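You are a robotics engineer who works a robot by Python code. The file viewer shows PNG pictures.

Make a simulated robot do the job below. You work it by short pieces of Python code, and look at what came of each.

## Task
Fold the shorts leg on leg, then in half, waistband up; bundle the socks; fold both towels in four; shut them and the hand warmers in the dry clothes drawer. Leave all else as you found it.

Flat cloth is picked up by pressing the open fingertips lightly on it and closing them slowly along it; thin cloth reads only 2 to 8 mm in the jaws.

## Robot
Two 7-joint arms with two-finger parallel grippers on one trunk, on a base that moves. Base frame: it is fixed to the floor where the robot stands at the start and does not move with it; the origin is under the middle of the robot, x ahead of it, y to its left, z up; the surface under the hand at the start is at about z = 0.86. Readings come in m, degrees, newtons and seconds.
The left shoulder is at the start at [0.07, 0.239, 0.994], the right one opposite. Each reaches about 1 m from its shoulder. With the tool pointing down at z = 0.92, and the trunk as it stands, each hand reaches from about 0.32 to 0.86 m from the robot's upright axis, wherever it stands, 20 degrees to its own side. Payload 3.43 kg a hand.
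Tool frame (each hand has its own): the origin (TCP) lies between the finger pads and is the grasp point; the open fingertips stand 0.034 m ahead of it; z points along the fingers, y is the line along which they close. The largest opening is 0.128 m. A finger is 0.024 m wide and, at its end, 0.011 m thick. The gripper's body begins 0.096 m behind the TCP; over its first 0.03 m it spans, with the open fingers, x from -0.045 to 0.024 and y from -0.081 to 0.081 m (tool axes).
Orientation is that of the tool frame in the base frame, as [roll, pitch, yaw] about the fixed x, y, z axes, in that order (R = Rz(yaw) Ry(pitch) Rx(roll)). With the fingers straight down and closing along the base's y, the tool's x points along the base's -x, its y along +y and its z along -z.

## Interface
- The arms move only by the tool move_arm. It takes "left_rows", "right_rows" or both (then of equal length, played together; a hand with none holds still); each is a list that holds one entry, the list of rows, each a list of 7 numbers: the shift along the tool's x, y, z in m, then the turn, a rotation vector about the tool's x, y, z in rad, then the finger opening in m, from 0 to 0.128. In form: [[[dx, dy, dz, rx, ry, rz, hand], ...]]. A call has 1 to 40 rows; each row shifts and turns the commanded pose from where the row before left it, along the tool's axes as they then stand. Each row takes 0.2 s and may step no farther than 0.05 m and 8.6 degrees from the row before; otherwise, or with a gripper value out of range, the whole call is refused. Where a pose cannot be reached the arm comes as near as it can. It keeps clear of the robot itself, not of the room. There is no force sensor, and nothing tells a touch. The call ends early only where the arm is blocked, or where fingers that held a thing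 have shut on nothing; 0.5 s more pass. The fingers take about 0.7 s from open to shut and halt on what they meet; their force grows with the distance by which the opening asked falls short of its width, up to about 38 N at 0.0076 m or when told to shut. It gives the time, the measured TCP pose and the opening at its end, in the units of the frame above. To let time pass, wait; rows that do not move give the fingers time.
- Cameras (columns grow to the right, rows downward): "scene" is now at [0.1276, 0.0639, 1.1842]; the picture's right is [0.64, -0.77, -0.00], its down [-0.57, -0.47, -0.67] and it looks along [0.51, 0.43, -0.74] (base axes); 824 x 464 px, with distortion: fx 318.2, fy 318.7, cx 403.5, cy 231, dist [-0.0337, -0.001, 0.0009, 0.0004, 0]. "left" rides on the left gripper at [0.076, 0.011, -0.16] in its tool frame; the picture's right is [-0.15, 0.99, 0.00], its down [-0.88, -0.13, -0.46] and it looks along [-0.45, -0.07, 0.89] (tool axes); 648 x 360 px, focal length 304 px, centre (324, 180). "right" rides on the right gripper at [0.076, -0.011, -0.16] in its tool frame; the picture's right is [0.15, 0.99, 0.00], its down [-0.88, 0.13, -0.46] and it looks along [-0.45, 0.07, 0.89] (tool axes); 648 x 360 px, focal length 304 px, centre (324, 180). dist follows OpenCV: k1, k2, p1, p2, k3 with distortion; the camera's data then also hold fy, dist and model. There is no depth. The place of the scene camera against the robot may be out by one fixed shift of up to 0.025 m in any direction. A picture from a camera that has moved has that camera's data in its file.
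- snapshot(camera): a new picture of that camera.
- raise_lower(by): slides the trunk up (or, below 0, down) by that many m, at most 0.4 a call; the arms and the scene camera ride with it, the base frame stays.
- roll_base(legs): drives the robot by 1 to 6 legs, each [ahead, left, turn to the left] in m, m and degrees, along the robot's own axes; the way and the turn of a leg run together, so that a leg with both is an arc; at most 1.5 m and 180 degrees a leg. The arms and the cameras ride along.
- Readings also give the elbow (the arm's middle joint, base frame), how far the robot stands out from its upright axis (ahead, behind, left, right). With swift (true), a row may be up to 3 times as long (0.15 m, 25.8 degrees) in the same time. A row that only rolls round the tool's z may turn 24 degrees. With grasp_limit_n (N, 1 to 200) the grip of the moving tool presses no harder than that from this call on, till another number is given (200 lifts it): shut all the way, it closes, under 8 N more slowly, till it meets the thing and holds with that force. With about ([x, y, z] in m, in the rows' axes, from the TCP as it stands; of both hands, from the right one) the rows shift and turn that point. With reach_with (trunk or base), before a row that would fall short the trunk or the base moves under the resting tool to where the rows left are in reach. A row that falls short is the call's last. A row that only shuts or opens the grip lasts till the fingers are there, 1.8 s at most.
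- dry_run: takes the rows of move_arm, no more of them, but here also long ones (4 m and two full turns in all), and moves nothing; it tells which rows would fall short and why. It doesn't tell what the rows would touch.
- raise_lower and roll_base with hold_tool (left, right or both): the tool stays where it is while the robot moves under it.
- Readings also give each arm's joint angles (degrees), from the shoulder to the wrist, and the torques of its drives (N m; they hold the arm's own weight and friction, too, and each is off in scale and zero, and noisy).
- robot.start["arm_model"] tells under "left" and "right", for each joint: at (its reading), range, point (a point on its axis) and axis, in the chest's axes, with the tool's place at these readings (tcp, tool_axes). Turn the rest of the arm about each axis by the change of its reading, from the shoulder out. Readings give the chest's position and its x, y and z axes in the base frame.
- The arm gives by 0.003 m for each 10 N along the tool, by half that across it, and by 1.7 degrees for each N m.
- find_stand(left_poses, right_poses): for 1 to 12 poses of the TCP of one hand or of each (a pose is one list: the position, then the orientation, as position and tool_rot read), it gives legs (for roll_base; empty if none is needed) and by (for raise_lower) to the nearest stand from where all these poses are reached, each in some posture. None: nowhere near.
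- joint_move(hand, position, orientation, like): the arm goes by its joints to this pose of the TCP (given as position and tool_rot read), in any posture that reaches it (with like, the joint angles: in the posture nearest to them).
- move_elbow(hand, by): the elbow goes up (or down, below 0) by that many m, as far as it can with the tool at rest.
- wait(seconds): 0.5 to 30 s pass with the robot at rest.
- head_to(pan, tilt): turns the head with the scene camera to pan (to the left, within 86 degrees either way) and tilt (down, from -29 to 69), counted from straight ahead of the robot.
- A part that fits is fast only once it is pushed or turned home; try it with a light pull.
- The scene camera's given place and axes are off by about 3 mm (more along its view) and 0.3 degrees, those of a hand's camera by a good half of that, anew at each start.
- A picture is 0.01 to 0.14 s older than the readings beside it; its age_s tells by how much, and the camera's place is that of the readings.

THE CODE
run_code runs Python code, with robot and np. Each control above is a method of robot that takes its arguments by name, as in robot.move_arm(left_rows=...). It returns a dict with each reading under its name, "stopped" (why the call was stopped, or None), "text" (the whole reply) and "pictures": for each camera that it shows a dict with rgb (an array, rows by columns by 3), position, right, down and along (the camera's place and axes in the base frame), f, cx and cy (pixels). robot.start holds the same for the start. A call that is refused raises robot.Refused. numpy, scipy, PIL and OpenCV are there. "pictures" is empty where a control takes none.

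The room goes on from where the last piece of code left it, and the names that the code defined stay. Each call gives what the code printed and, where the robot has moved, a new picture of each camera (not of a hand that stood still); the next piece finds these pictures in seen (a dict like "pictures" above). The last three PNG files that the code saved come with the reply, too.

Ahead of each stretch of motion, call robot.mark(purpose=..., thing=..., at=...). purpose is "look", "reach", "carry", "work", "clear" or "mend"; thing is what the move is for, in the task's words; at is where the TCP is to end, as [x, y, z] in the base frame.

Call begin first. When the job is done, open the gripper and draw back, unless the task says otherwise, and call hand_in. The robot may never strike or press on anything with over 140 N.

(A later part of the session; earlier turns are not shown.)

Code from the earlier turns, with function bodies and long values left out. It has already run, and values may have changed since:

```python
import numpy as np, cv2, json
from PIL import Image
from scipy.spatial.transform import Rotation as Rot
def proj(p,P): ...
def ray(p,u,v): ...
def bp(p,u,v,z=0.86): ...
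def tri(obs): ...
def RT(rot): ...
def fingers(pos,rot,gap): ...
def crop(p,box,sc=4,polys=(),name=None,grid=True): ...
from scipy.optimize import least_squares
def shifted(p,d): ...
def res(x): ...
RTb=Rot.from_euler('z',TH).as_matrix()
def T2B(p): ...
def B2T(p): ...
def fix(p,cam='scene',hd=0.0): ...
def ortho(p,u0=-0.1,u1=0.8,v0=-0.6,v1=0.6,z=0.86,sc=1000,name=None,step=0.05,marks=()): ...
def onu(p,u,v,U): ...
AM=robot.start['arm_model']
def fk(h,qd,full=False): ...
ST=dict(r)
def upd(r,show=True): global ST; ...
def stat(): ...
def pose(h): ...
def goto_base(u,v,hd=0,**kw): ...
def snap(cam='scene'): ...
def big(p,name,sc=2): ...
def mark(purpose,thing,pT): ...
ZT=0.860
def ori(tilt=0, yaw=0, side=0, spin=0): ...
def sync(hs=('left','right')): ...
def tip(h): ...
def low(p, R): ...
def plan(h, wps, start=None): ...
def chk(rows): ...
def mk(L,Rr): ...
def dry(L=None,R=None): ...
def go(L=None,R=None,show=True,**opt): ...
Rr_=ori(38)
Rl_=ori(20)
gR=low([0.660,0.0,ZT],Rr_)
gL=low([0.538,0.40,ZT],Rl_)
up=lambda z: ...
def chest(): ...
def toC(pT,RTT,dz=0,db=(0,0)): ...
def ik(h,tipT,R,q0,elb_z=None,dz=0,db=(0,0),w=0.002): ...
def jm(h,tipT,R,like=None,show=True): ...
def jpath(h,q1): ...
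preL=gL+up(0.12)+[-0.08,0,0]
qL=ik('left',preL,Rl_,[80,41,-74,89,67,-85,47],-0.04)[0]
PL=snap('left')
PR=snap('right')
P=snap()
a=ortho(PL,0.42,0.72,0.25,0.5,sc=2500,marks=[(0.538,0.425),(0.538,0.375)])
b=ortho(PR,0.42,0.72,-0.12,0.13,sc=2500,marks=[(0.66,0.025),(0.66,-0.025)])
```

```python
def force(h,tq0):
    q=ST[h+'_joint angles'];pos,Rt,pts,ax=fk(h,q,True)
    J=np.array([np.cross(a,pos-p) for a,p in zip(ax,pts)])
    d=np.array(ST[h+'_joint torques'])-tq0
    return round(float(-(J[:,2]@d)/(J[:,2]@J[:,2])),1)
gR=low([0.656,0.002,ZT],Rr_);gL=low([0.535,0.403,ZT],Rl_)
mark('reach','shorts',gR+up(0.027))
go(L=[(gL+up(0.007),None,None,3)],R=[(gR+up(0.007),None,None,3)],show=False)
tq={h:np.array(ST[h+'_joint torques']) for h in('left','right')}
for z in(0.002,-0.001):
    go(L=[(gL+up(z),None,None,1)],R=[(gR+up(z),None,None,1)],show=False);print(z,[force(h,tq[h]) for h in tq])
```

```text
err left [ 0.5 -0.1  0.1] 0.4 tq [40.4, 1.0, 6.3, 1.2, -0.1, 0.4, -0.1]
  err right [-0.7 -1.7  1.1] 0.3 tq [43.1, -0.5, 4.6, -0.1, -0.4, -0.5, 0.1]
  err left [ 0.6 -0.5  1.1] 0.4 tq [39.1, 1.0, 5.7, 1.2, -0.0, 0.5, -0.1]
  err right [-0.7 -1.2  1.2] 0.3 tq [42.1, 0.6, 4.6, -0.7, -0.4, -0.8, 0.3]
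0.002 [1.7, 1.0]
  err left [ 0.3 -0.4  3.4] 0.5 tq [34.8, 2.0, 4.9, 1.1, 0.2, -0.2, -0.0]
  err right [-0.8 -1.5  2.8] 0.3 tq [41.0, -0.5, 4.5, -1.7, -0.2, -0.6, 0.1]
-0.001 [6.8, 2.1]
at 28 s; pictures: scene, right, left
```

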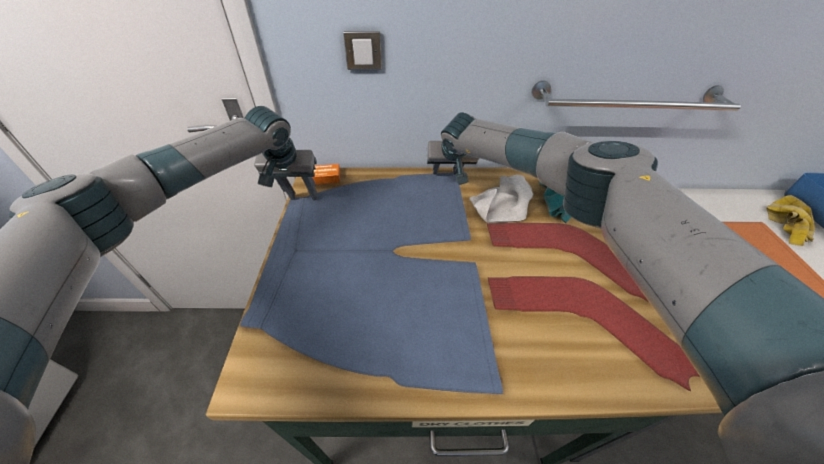

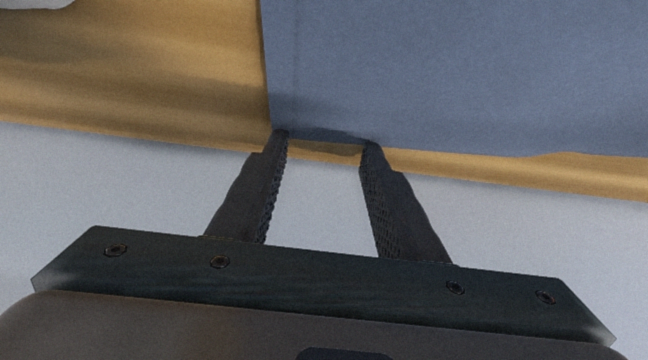

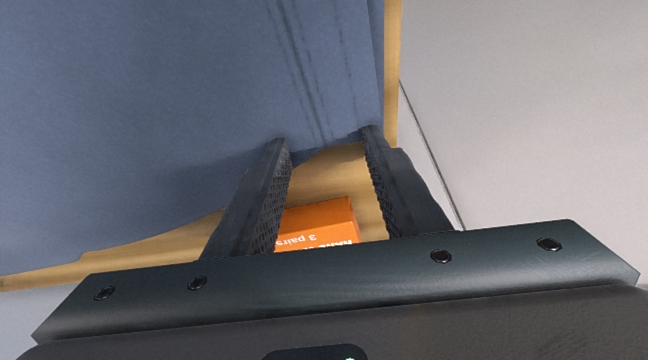

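```python
mark('work','shorts',gR+[0,0.02,0.027])
go(L=[(gL+[0,-0.009,-0.001],None,0.028,4),(gL+[0,-0.018,-0.001],None,0.006,4),(None,None,0.0,2)],
   R=[(gR+[0,0.009,-0.002],None,0.028,4),(gR+[0,0.018,-0.002],None,0.006,4),(None,None,0.0,2)])
```

```text
t 35.2 base [-0.291  0.129] hd -0.1 chest z 1.2436 head [0.0, 45.1]
  left tcp [0.5347 0.3855 0.8986] tip [0.5466 0.3857 0.8667] z [ 0.35  0.01 -0.94] y [0.   1.   0.01] gap 0.0048 elb [0.16 0.55 1.15] q [75, 30, -81, 67, 64, -70, 38]
  right tcp [0.6435 0.0181 0.8954] tip [0.6645 0.0181 0.8687] z [ 0.62 -0.   -0.78] y [0. 1. 0.] gap 0.0037 elb [ 0.2  -0.14  1.17] q [80, 7, -100, 41, -117, 46, -131]
  err left [0.1 0.5 3.5] 0.6 tq [34.8, 0.5, 4.6, 1.4, 0.3, 0.4, -0.1]
  err right [-1.1 -1.9  3.2] 0.3 tq [38.2, -2.3, 4.1, -0.2, 0.3, -0.4, 0.3]
at 35 s; pictures: scene, right, left
```

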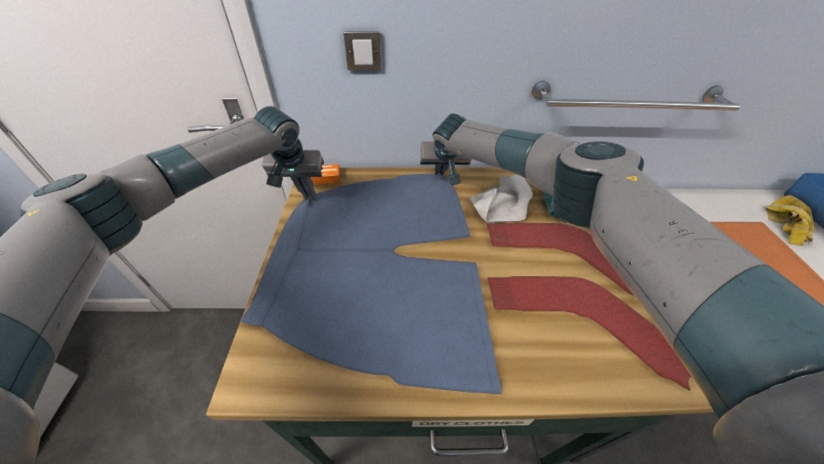

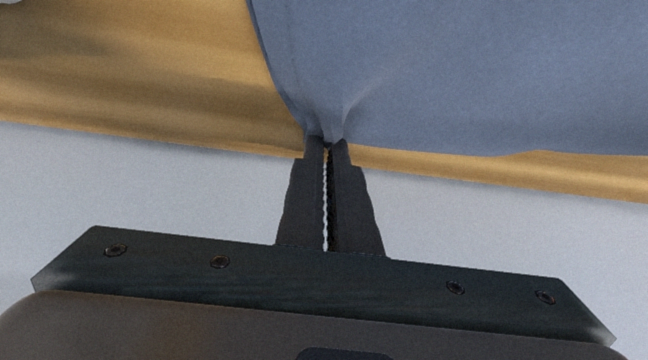

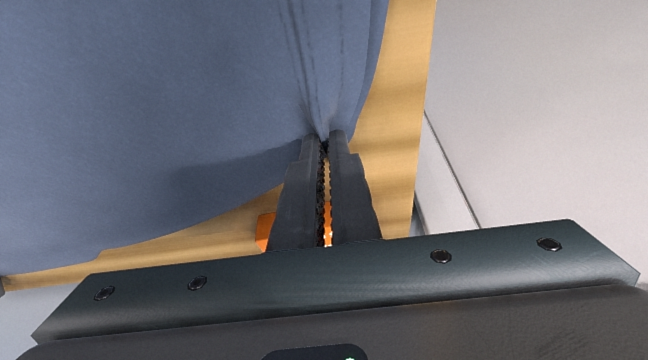

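```python
UC=0.355
def arc(r,th,v,R,k=0.96): 
    th=np.radians(th);return low([UC+r*np.cos(th),v,ZT+0.003+k*r*np.sin(th)],R)
vL,vR=0.383,0.022
mark('work','shorts',arc(0.298,81,vR,ori(35)))
go(L=[(arc(0.178,a,vL,ori(t)),ori(t),0,n) for a,t,n in[(15,22,4),(35,25,3),(55,28,3),(75,30,4)]],
   R=[(arc(0.298,a,vR,ori(t)),ori(t),0,n) for a,t,n in[(15,38,4),(37,38,3),(59,38,3),(81,38,4)]])
```

```text
t 38.6 base [-0.291  0.129] hd -0.1 chest z 1.2441 head [0.0, 45.1]
  left tcp [0.3942 0.383  1.0629] tip [0.4112 0.3829 1.0334] z [ 0.5  -0.   -0.87] y [ 0.  1. -0.] gap 0.0046 elb [0.09 0.66 1.22] q [83, 48, -76, 112, 62, -85, 62]
  right tcp [0.3889 0.0201 1.1803] tip [0.4099 0.0202 1.1536] z [ 0.62  0.   -0.79] y [0. 1. 0.] gap 0.0037 elb [ 0.14 -0.31  1.37] q [109, 31, -95, 112, -111, 82, -97]
  err left [-0.2 -0.  -0.6] 0.3 tq [33.1, 0.7, 7.5, 0.0, -0.2, 0.2, -0.1]
  err right [-1.3 -1.9  0.6] 0.3 tq [32.9, -2.4, 7.2, -2.2, -0.5, -0.2, 0.1]
at 39 s; pictures: scene, right, left
```

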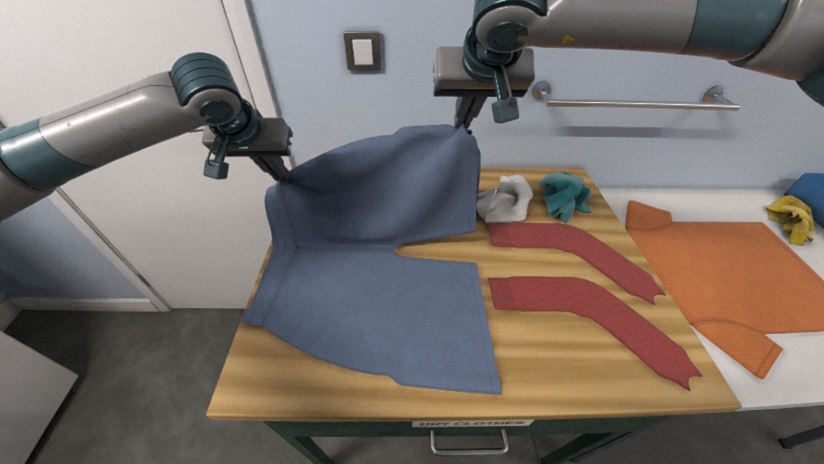

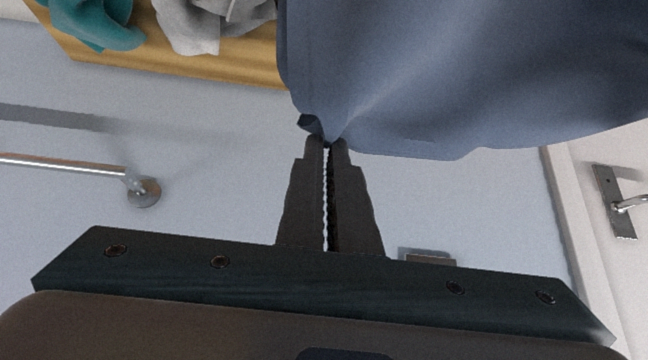

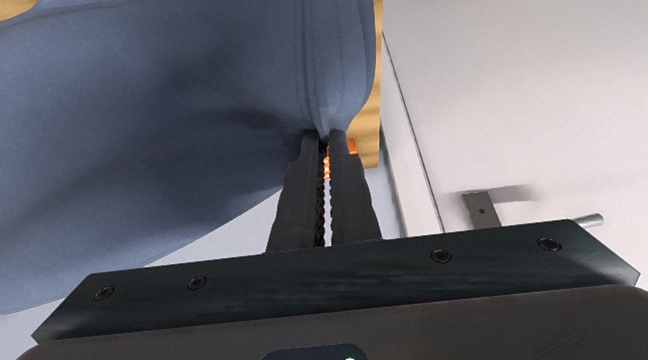

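```python
mark('work','shorts',[0.07,vR,0.91])
upd(robot.roll_base(legs=[[-0.10,0,0]]));sync()
L=[(arc(0.176,a,vL,ori(t),0.94),ori(t),0,n) for a,t,n in[(125,30,3),(145,30,3),(162,30,3),(170,30,3)]]
R=[(arc(0.296,a,vR,ori(t),0.94),ori(t),0,n) for a,t,n in[(120,33,3),(141,28,3),(161,22,3),(174,18,3)]]
r=dry(L=L,R=R)
if 'short' not in r['text']: go(L=L,R=R)
```

```text
t 40.6 base [-0.388  0.126] hd -0.4 chest z 1.244 head [0.0, 45.1]
  left tcp [0.2966 0.3828 1.0622] tip [0.3135 0.3828 1.0327] z [ 0.5  -0.   -0.87] y [0. 1. 0.] gap 0.0046 elb [-0.01  0.66  1.22] q [83, 48, -76, 112, 62, -85, 62]
  right tcp [0.2915 0.0204 1.1793] tip [0.3125 0.0205 1.1525] z [ 0.62  0.   -0.79] y [0. 1. 0.] gap 0.0037 elb [ 0.05 -0.31  1.37] q [109, 31, -95, 112, -111, 82, -97]
{'left_rows': (12, np.float64(0.021), np.float64(0.1)), 'right_rows': (12, np.float64(0.035), np.float64(2.0))}
every row is in reach
t 43.6 base [-0.388  0.126] hd -0.4 chest z 1.2468 head [0.0, 45.1]
  left tcp [0.1743 0.3831 0.9284] tip [0.1913 0.383  0.8989] z [ 0.5  -0.   -0.87] y [0.01 1.   0.  ] gap 0.0046 elb [-0.06  0.7   1.15] q [67, 56, -83, 131, 44, -82, 77]
  right tcp [0.0611 0.022  0.9287] tip [0.0717 0.0219 0.8964] z [ 0.31 -0.   -0.95] y [ 0.  1. -0.] gap 0.0037 elb [ 0.07 -0.3   1.23] q [88, 30, -107, 139, -122, 86, -67]
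  err left [-0.7  0.1  1.2] 0.3 tq [24.6, 4.2, 6.0, 1.8, -0.4, -0.2, -0.0]
  err right [-0.4 -0.   0.6] 0.1 tq [27.6, 0.8, 5.3, 0.8, -0.2, 0.1, 0.2]
at 44 s; pictures: scene, right, left
```

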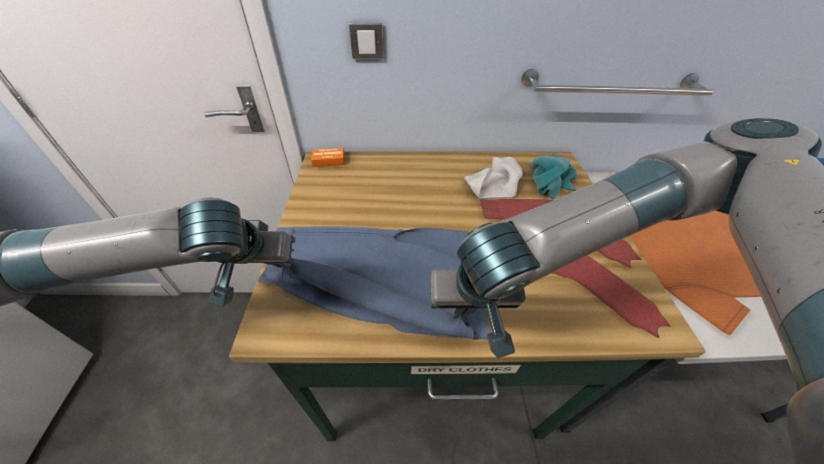

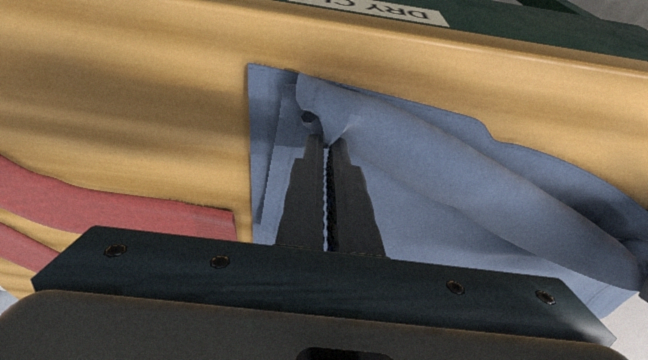

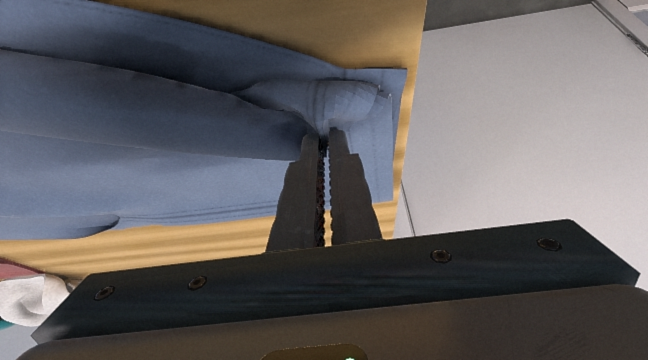

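```python
PL=snap('left');PR=snap('right');P=snap()
crop(P,(240,200,520,370),5,name='a.png')
a=ortho(PL,0.0,0.42,-0.1,0.5,sc=1500,z=0.865);b=ortho(PR,0.0,0.42,-0.1,0.5,sc=1500,z=0.865)
Image.fromarray(np.vstack([a,b])).save('o.png')
```

```text
at 44 s; pictures: a.png, o.png
```

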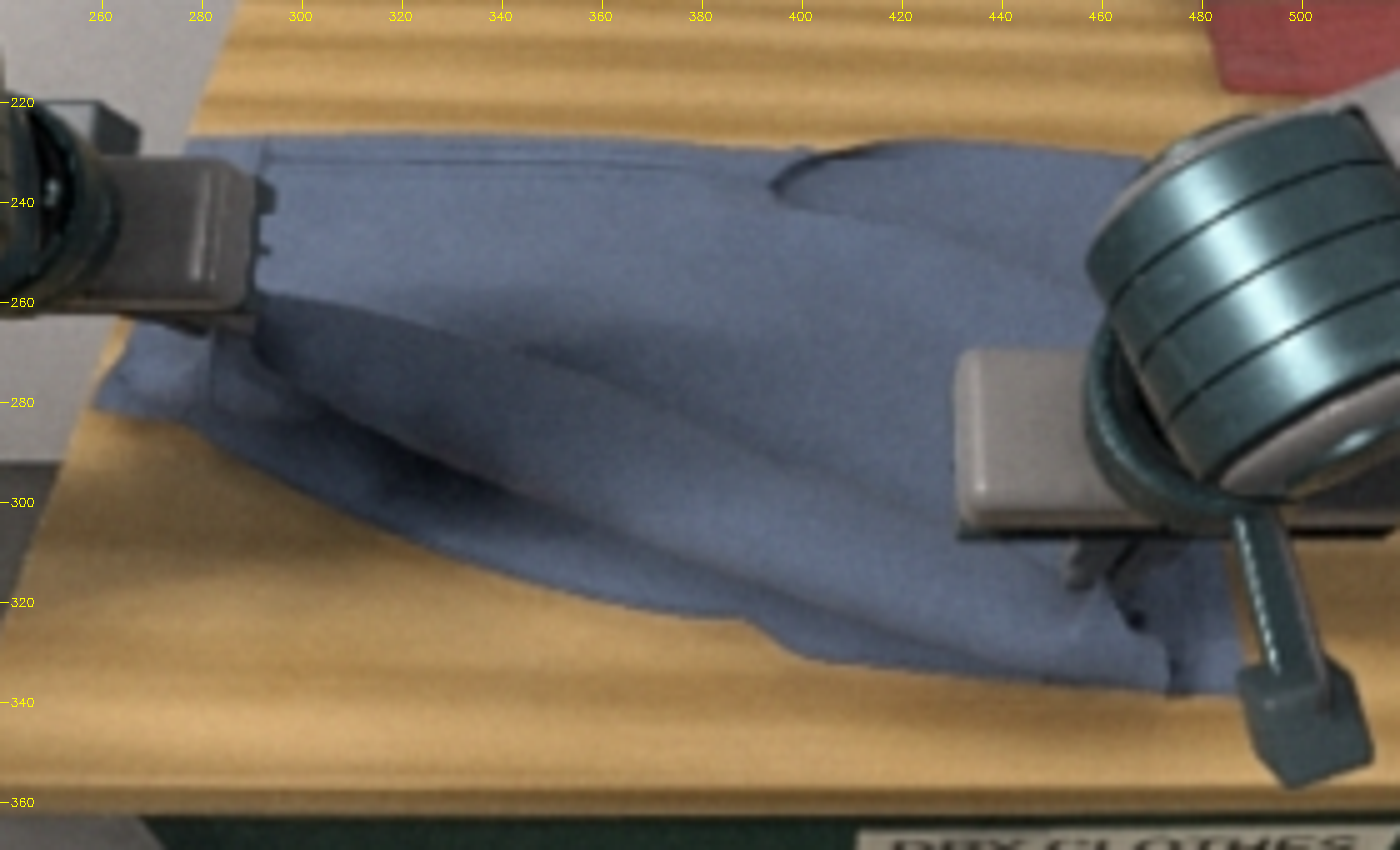

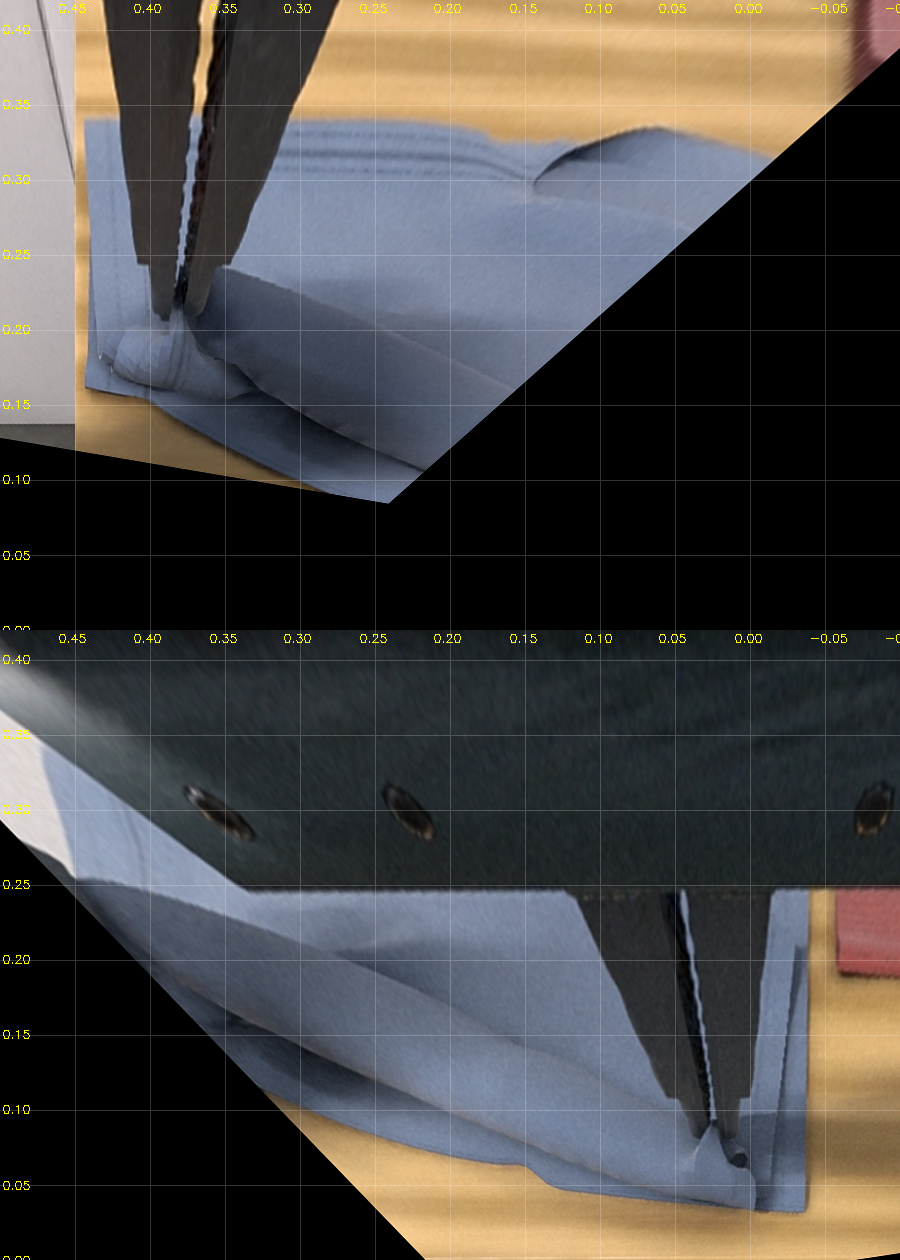

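```python
def arc2(r,th,v,uc=0.355):
    th=np.radians(th);return np.array([uc+r*np.cos(th),v,ZT+0.004+r*np.sin(th)])
L1=[(low(arc2(r_,a,vL),ori(t)),ori(t),0,n) for r_,a,t,n in[(0.155,145,35,3),(0.162,115,40,3),(0.172,86,45,4)]]
R1=[(low(arc2(r_,a,vR),ori(t)),ori(t),0,n) for r_,a,t,n in[(0.275,148,30,3),(0.282,118,42,4),(0.292,88,50,4)]]
L2=[(low(arc2(r_,a,vL),ori(t)),ori(t),0,n) for r_,a,t,n in[(0.160,115,52,4),(0.150,140,58,3),(0.143,163,62,4)]]
R2=[(low(arc2(r_,a,vR),ori(t)),ori(t),0,n) for r_,a,t,n in[(0.280,118,58,4),(0.270,146,65,4),(0.262,171,72,4)]]
L1[1]=L1[1][:3]+(4,);L2[1]=L2[1][:3]+(4,)
r=dry(L=L1+L2,R=R1+R2)
```

```text
{'left_rows': (23, np.float64(0.029), np.float64(1.8)), 'right_rows': (23, np.float64(0.05), np.float64(4.0))}
right hand would fall short: row 17, 18, 19, 20, 21, 22, 23 (row 17: joint 4 at its end (1 is at the shoulder); short by 0.035 m and 2.0 degrees; another posture of the arm reaches the last pose; with reach_with the robot looks for a place from which the rows are in reach)
at 44 s; pictures: scene
```

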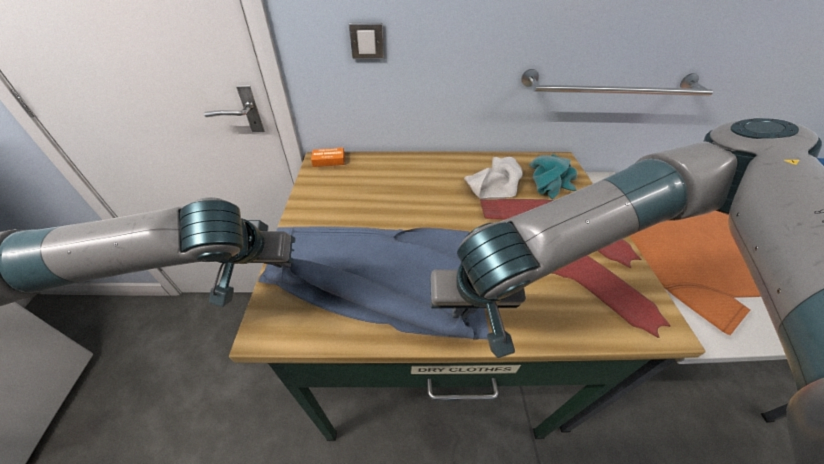

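```python
mark('mend','shorts',R1[-1][0])
go(L=L1,R=R1)
P=snap();ortho(P,-0.02,0.5,-0.15,0.5,sc=1600,name='o.png');
```

```text
t 46.5 base [-0.388  0.126] hd -0.4 chest z 1.2447 head [0.0, 45.1]
  left tcp [0.3495 0.383  1.0699] tip [0.3737 0.3829 1.046 ] z [ 0.71 -0.   -0.7 ] y [0.01 1.   0.  ] gap 0.0046 elb [-0.01  0.66  1.19] q [79, 48, -76, 111, 45, -76, 64]
  right tcp [0.345  0.0216 1.1883] tip [0.371  0.0215 1.1664] z [ 0.76 -0.   -0.64] y [ 0.  1. -0.] gap 0.0037 elb [ 0.05 -0.3   1.36] q [108, 30, -98, 109, -125, 78, -95]
  err left [-1.9 -0.   1.8] 0.4 tq [31.9, 1.6, 7.2, 0.5, -0.4, 0.6, -0.1]
  err right [-1.9 -0.4  1.4] 0.2 tq [33.4, -0.4, 7.8, -1.9, -1.0, -0.1, 0.1]
at 47 s; pictures: scene, right, left, o.png
```

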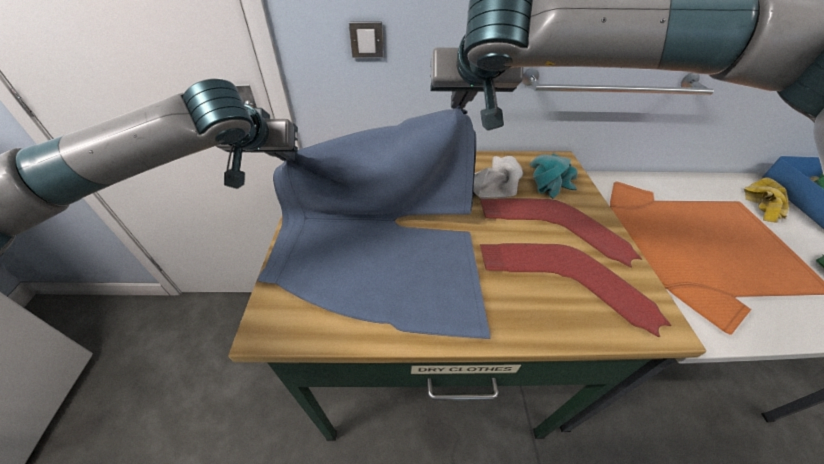

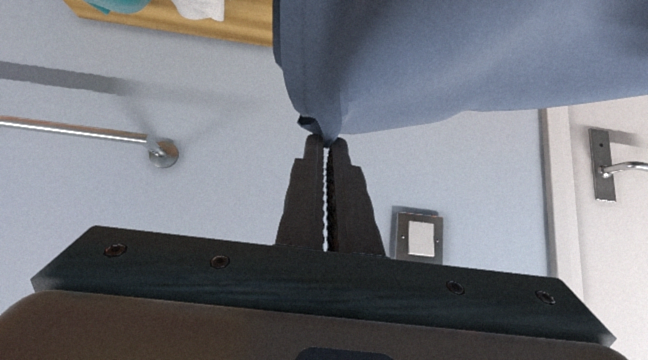

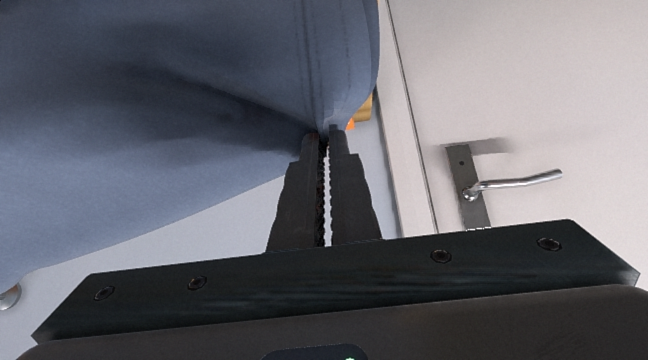

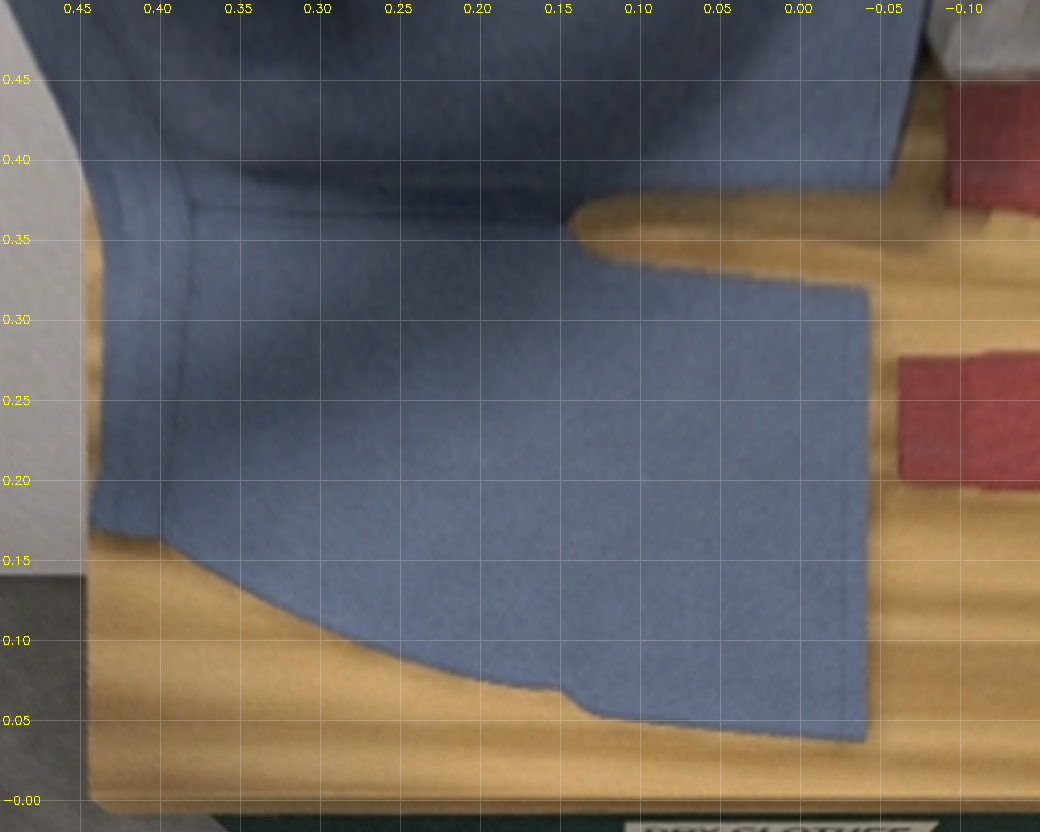

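```python
mark('work','shorts',R2[-1][0])
upd(robot.roll_base(legs=[[-0.10,0,0]],hold_tool='both'));sync()
r=dry(L=L2,R=R2)
if 'short' not in r['text']:
    go(L=L2,R=R2)
    PL=snap('left');PR=snap('right');P=snap();crop(P,(240,160,540,340),5,name='a.png');ortho(P,-0.02,0.5,-0.15,0.5,sc=1600,name='o.png');
```

```text
t 49.8 base [-0.483  0.129] hd -0.1 chest z 1.2432 head [0.0, 45.1]
  left tcp [0.3502 0.3841 1.0687] tip [0.3743 0.384  1.0447] z [ 0.71 -0.   -0.7 ] y [ 0.  1. -0.] gap 0.0046 elb [-0.07  0.62  1.2 ] q [82, 40, -77, 90, 48, -68, 54]
  right tcp [0.3459 0.0236 1.1878] tip [0.372  0.0237 1.166 ] z [ 0.77  0.   -0.64] y [-0.  1.  0.] gap 0.0037 elb [-0.03 -0.26  1.34] q [105, 25, -98, 88, -124, 68, -108]
{'left_rows': (12, np.float64(0.024), np.float64(1.7)), 'right_rows': (12, np.float64(0.042), np.float64(2.0))}
right hand would fall short: row 11, 12 (row 11: joint 3, 5 at its end (1 is at the shoulder); short by 0.03 m and 2.0 degrees; another posture of the arm reaches the last pose; with reach_with the robot looks for a place from which the rows are in reach)
at 50 s; pictures: scene
```

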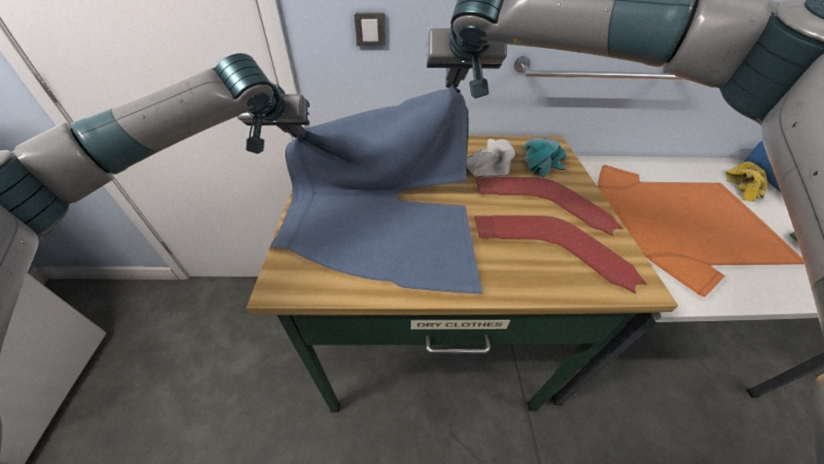

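```python
upd(robot.move_elbow(hand='right',by=-0.14));sync()
r=dry(L=L2,R=R2)
if 'short' in r['text']:
    R2=[(low(arc2(r_,a,vR),ori(t)),ori(t),0,n) for r_,a,t,n in[(0.280,118,54,4),(0.270,146,58,4),(0.262,171,62,4)]]
    r=dry(L=L2,R=R2)
if 'short' not in r['text']:
    go(L=L2,R=R2)
    PL=snap('left');PR=snap('right');P=snap();crop(P,(240,160,540,340),5,name='a.png');ortho(P,-0.02,0.5,-0.15,0.5,sc=1600,name='o.png');
```

```text
t 52.8 base [-0.483  0.129] hd -0.1 chest z 1.2428 head [0.0, 45.1]
  left tcp [0.3505 0.3844 1.0683] tip [0.3746 0.3844 1.0443] z [ 0.71 -0.   -0.71] y [0. 1. 0.] gap 0.0046 elb [-0.07  0.62  1.2 ] q [82, 40, -77, 90, 48, -68, 54]
  right tcp [0.3461 0.0236 1.1879] tip [0.3721 0.0237 1.166 ] z [ 0.76  0.   -0.64] y [-0.  1.  0.] gap 0.0037 elb [-0.01 -0.24  1.2 ] q [82, 20, -60, 88, -143, 88, -127]
{'left_rows': (12, np.float64(0.024), np.float64(1.7)), 'right_rows': (12, np.float64(0.042), np.float64(2.0))}
right hand would fall short: row 11, 12 (row 11: joint 3, 5 at its end (1 is at the shoulder); short by 0.031 m and 2.0 degrees; another posture of the arm reaches the last pose; with reach_with the robot looks for a place from which the rows are in reach)
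{'left_rows': (12, np.float64(0.024), np.float64(1.7)), 'right_rows': (12, np.float64(0.041), np.float64(1.0))}
every row is in reach
t 57.1 base [-0.483  0.129] hd -0.1 chest z 1.2435 head [0.0, 45.1]
  left tcp [0.1944 0.3837 0.9329] tip [0.2243 0.3835 0.9168] z [ 0.88 -0.   -0.47] y [ 0.  1. -0.] gap 0.0046 elb [-0.17  0.68  1.09] q [57, 52, -82, 120, 2, -68, 84]
  right tcp [0.0722 0.0237 0.9318] tip [0.1022 0.0234 0.9158] z [ 0.88 -0.01 -0.47] y [ 0.01  1.   -0.  ] gap 0.0037 elb [ 0.01 -0.14  1.3 ] q [101, 7, -147, 134, -164, 98, -28]
  err left [0.5 0.7 0.5] 0.3 tq [26.2, 5.1, 6.6, 2.7, -0.7, 0.1, -0.0]
  err right [0.3 1.7 0.3] 0.5 tq [30.2, 0.7, 3.5, 0.5, -0.4, 1.0, 0.1]
at 57 s; pictures: scene, right, left, a.png, o.png
```

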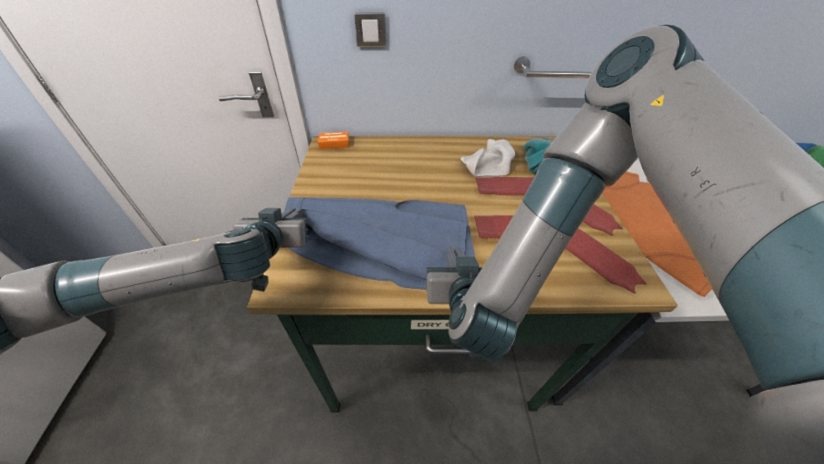

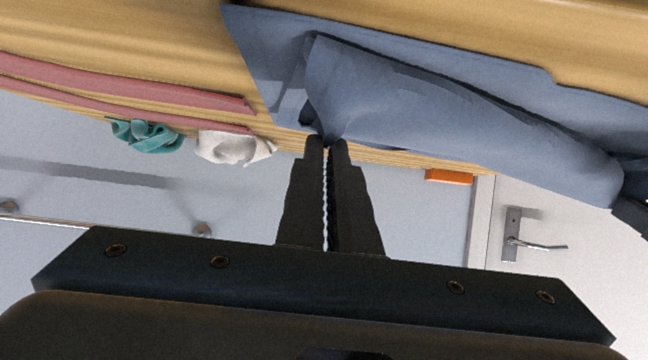

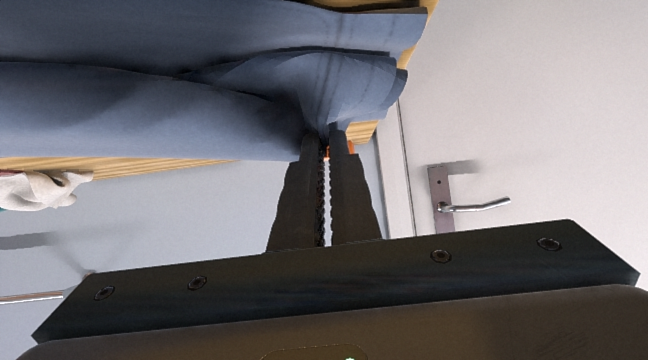

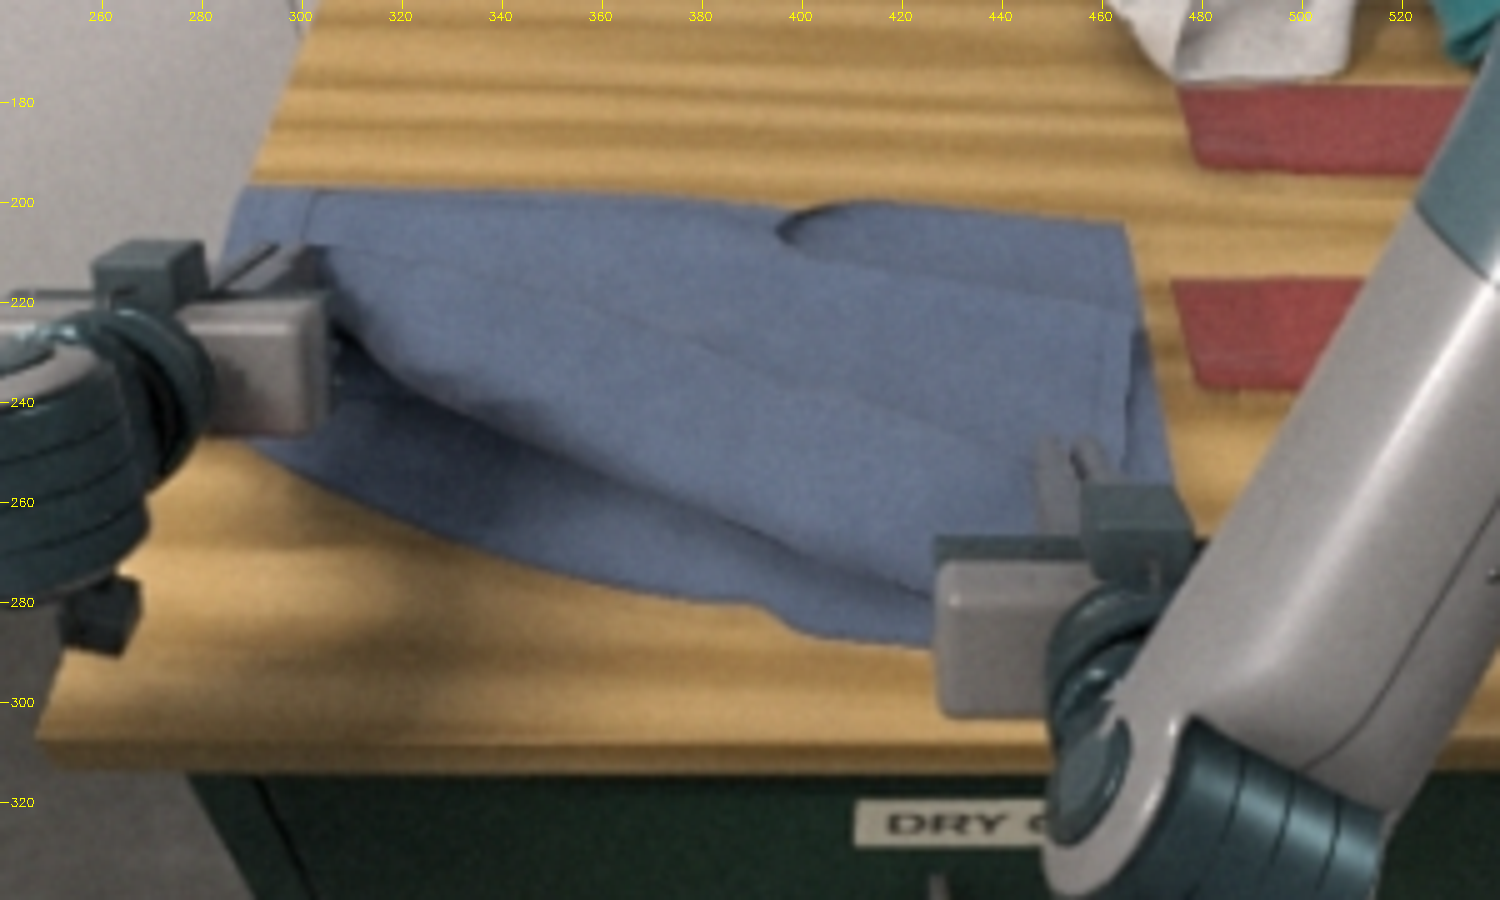

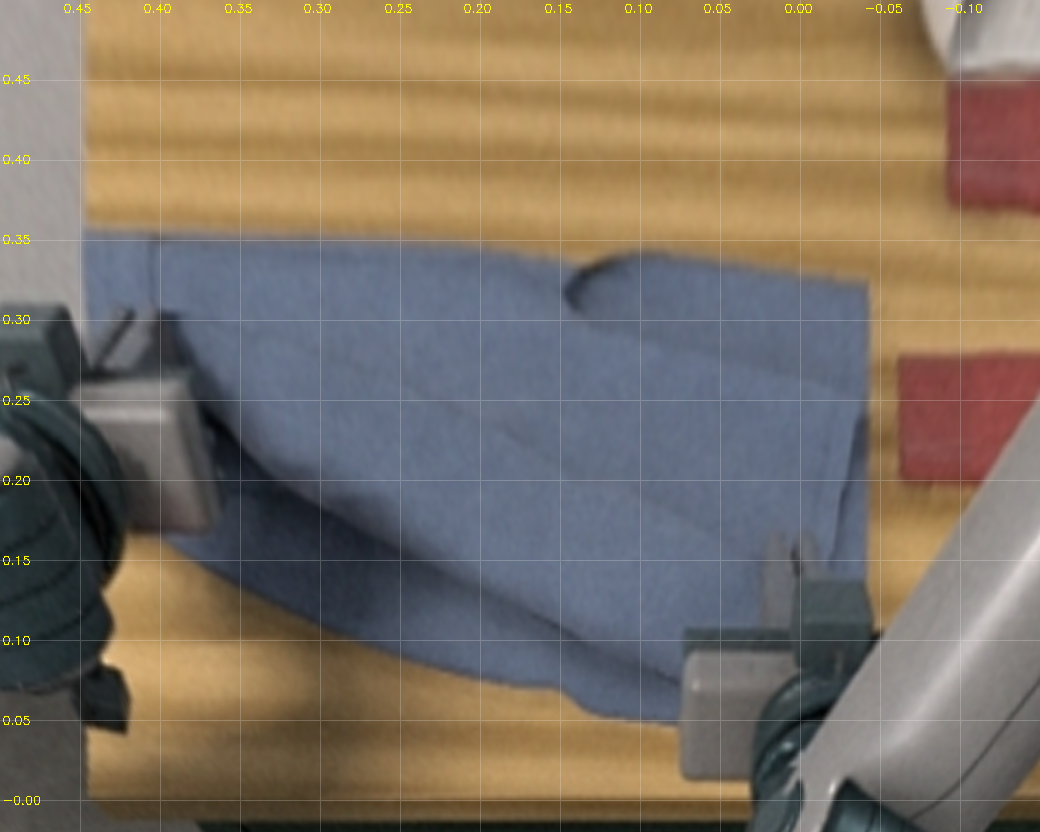

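```python
def W(u,v,h,R,g,n): return (low([u,v,ZT+h],R),R,g,n)
L=[W(0.28,vL,0.12,ori(58),0,5),W(0.338,vL,0.165,ori(55),0,5)]
R=[W(0.22,vR,0.19,ori(55),0,5),W(0.345,vR,0.285,ori(50),0,5)]
L2=[W(0.328,vL,0.148,ori(55),0,3),W(0.275,vL,0.098,ori(58),0,4),W(0.22,vL,0.046,ori(62),0,5)]
R2=[W(0.328,vR,0.25,ori(50),0,3),W(0.232,vR,0.153,ori(55),0,4),W(0.125,vR,0.047,ori(60),0,5)]
r=dry(L=L+L2,R=R+R2)
if 'short' not in r['text']:
    mark('mend','shorts',R2[-1][0])
    go(L=L+L2[:1],R=R+R2[:1])
    P=snap();ortho(P,-0.02,0.5,-0.15,0.5,sc=1600,name='o.png');
```

```text
{'left_rows': (22, np.float64(0.022), np.float64(0.8)), 'right_rows': (22, np.float64(0.042), np.float64(1.4))}
every row is in reach
t 60.5 base [-0.483  0.129] hd -0.1 chest z 1.2425 head [0.0, 45.1]
  left tcp [0.3076 0.3831 1.0378] tip [0.3355 0.3831 1.0184] z [ 0.82  0.   -0.57] y [-0.  1. -0.] gap 0.0046 elb [-0.1   0.65  1.16] q [74, 45, -78, 104, 30, -66, 68]
  right tcp [0.3099 0.0222 1.1409] tip [0.3361 0.0222 1.1192] z [ 0.77  0.   -0.64] y [0. 1. 0.] gap 0.0037 elb [-0.05 -0.24  1.43] q [119, 21, -126, 98, -122, 53, -85]
  err left [0.5 0.1 0.5] 0.4 tq [33.8, 2.0, 7.8, 1.2, -0.6, 0.4, -0.1]
  err right [ 0.2  0.2 -0.1] 0.4 tq [35.8, 0.5, 6.5, -2.7, -0.6, 0.1, 0.2]
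at 61 s; pictures: scene, right, left, o.png
```

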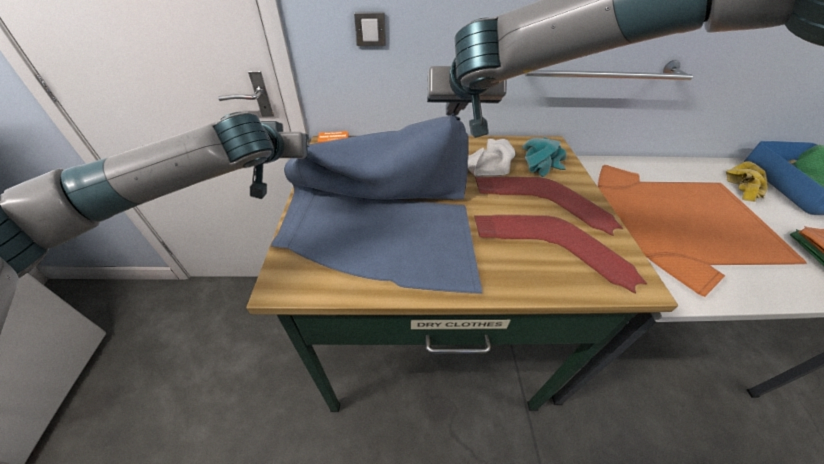

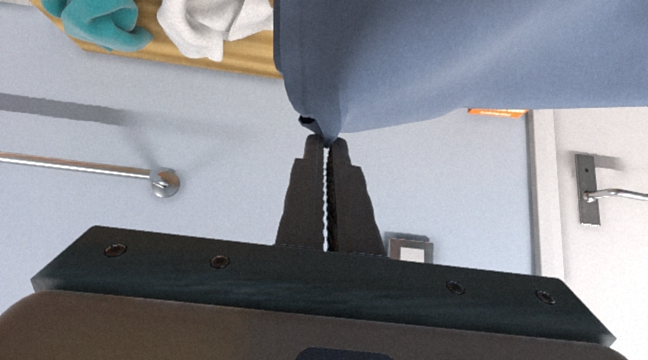

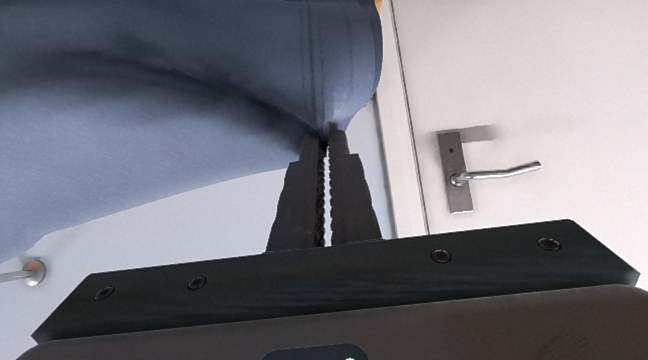

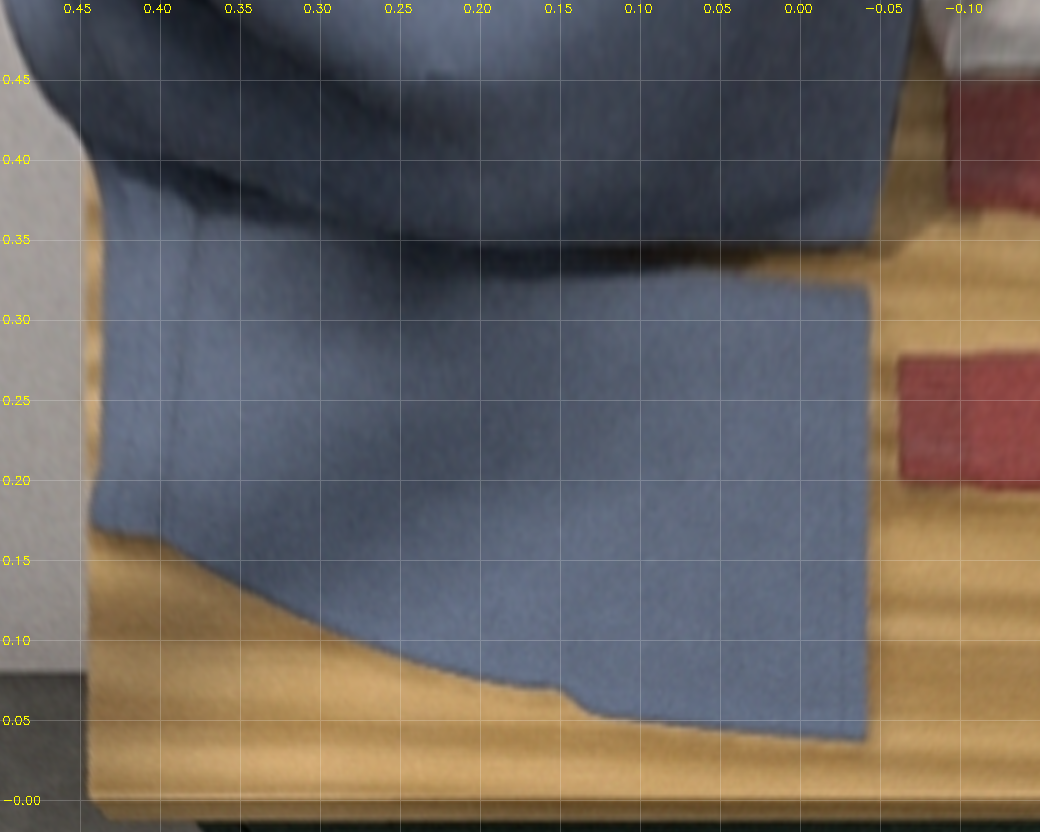

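```python
R2=[W(0.225,vR,0.156,ori(55),0,4),W(0.115,vR,0.047,ori(60),0,5)]
mark('work','shorts',R2[-1][0])
go(L=L2[1:],R=R2)
P=snap();ortho(P,-0.02,0.5,-0.15,0.5,sc=1600,name='o.png');
```

```text
t 63.0 base [-0.483  0.129] hd -0.1 chest z 1.2438 head [0.0, 45.1]
  left tcp [0.1958 0.3835 0.9336] tip [0.2258 0.3833 0.9176] z [ 0.88 -0.01 -0.47] y [ 0.  1. -0.] gap 0.0046 elb [-0.17  0.68  1.09] q [58, 52, -82, 120, 2, -68, 84]
  right tcp [0.0923 0.0217 0.9335] tip [0.1218 0.0218 0.9167] z [ 0.87  0.   -0.5 ] y [-0.  1.  0.] gap 0.0037 elb [ 0.01 -0.16  1.31] q [102, 9, -146, 132, -164, 92, -31]
  err left [0.2 0.5 1. ] 0.4 tq [26.0, 4.7, 6.4, 3.0, -0.6, -0.1, -0.1]
  err right [ 0.7 -0.3 -0.9] 0.4 tq [31.0, -0.1, 3.1, 0.6, -0.2, 0.8, 0.2]
at 63 s; pictures: scene, right, left, o.png
```

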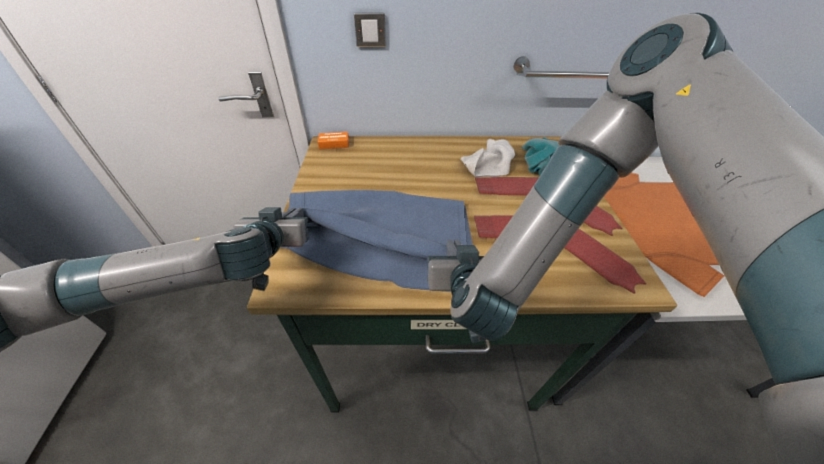

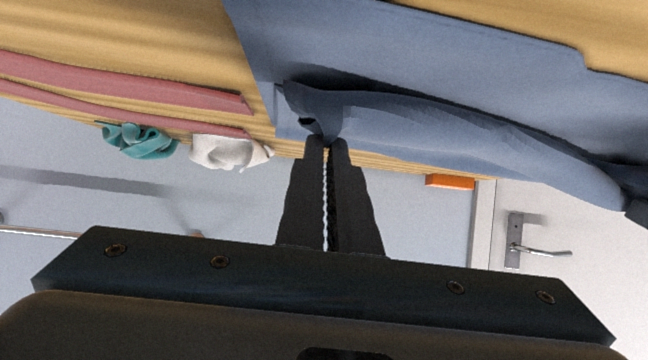

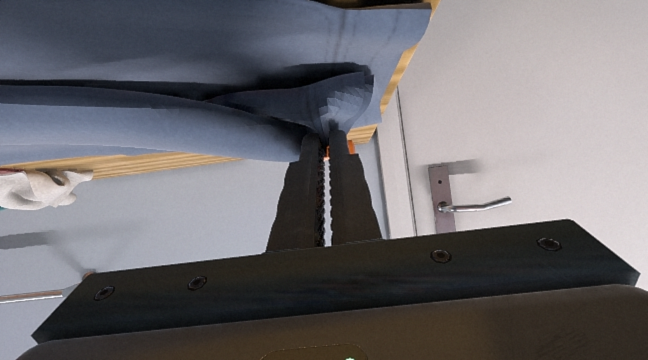

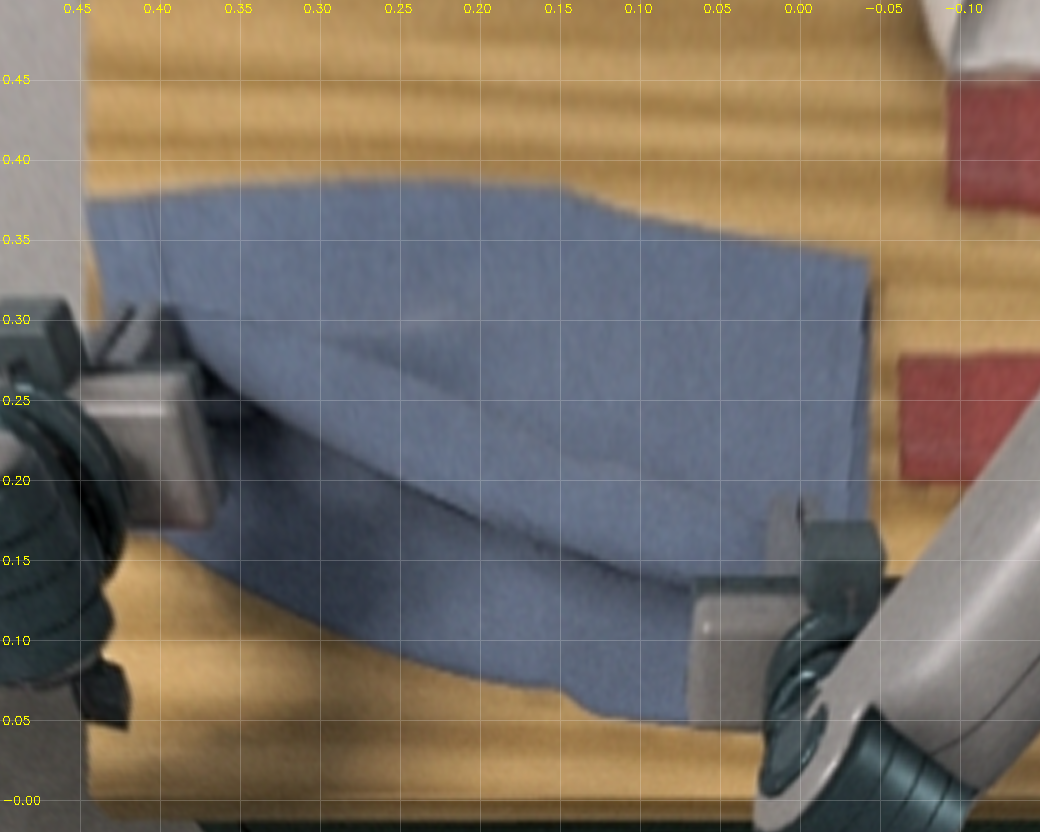

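```python
mark('work','shorts',[0.07,vR,0.925])
go(L=[W(0.19,vL,0.04,ori(62),0,4)],R=[W(0.092,vR,0.042,ori(60),0,4)],show=False)
P=snap();ortho(P,-0.02,0.5,-0.15,0.5,sc=1600,name='o.png');
```

```text
err left [0.9 0.5 0.3] 0.4 tq [24.5, 5.5, 6.1, 3.2, -0.6, -0.1, -0.1]
  err right [ 0.4  0.3 -1. ] 0.2 tq [28.8, -0.4, 4.3, -0.2, -0.4, 0.9, 0.2]
at 65 s; pictures: scene, right, left, o.png
```

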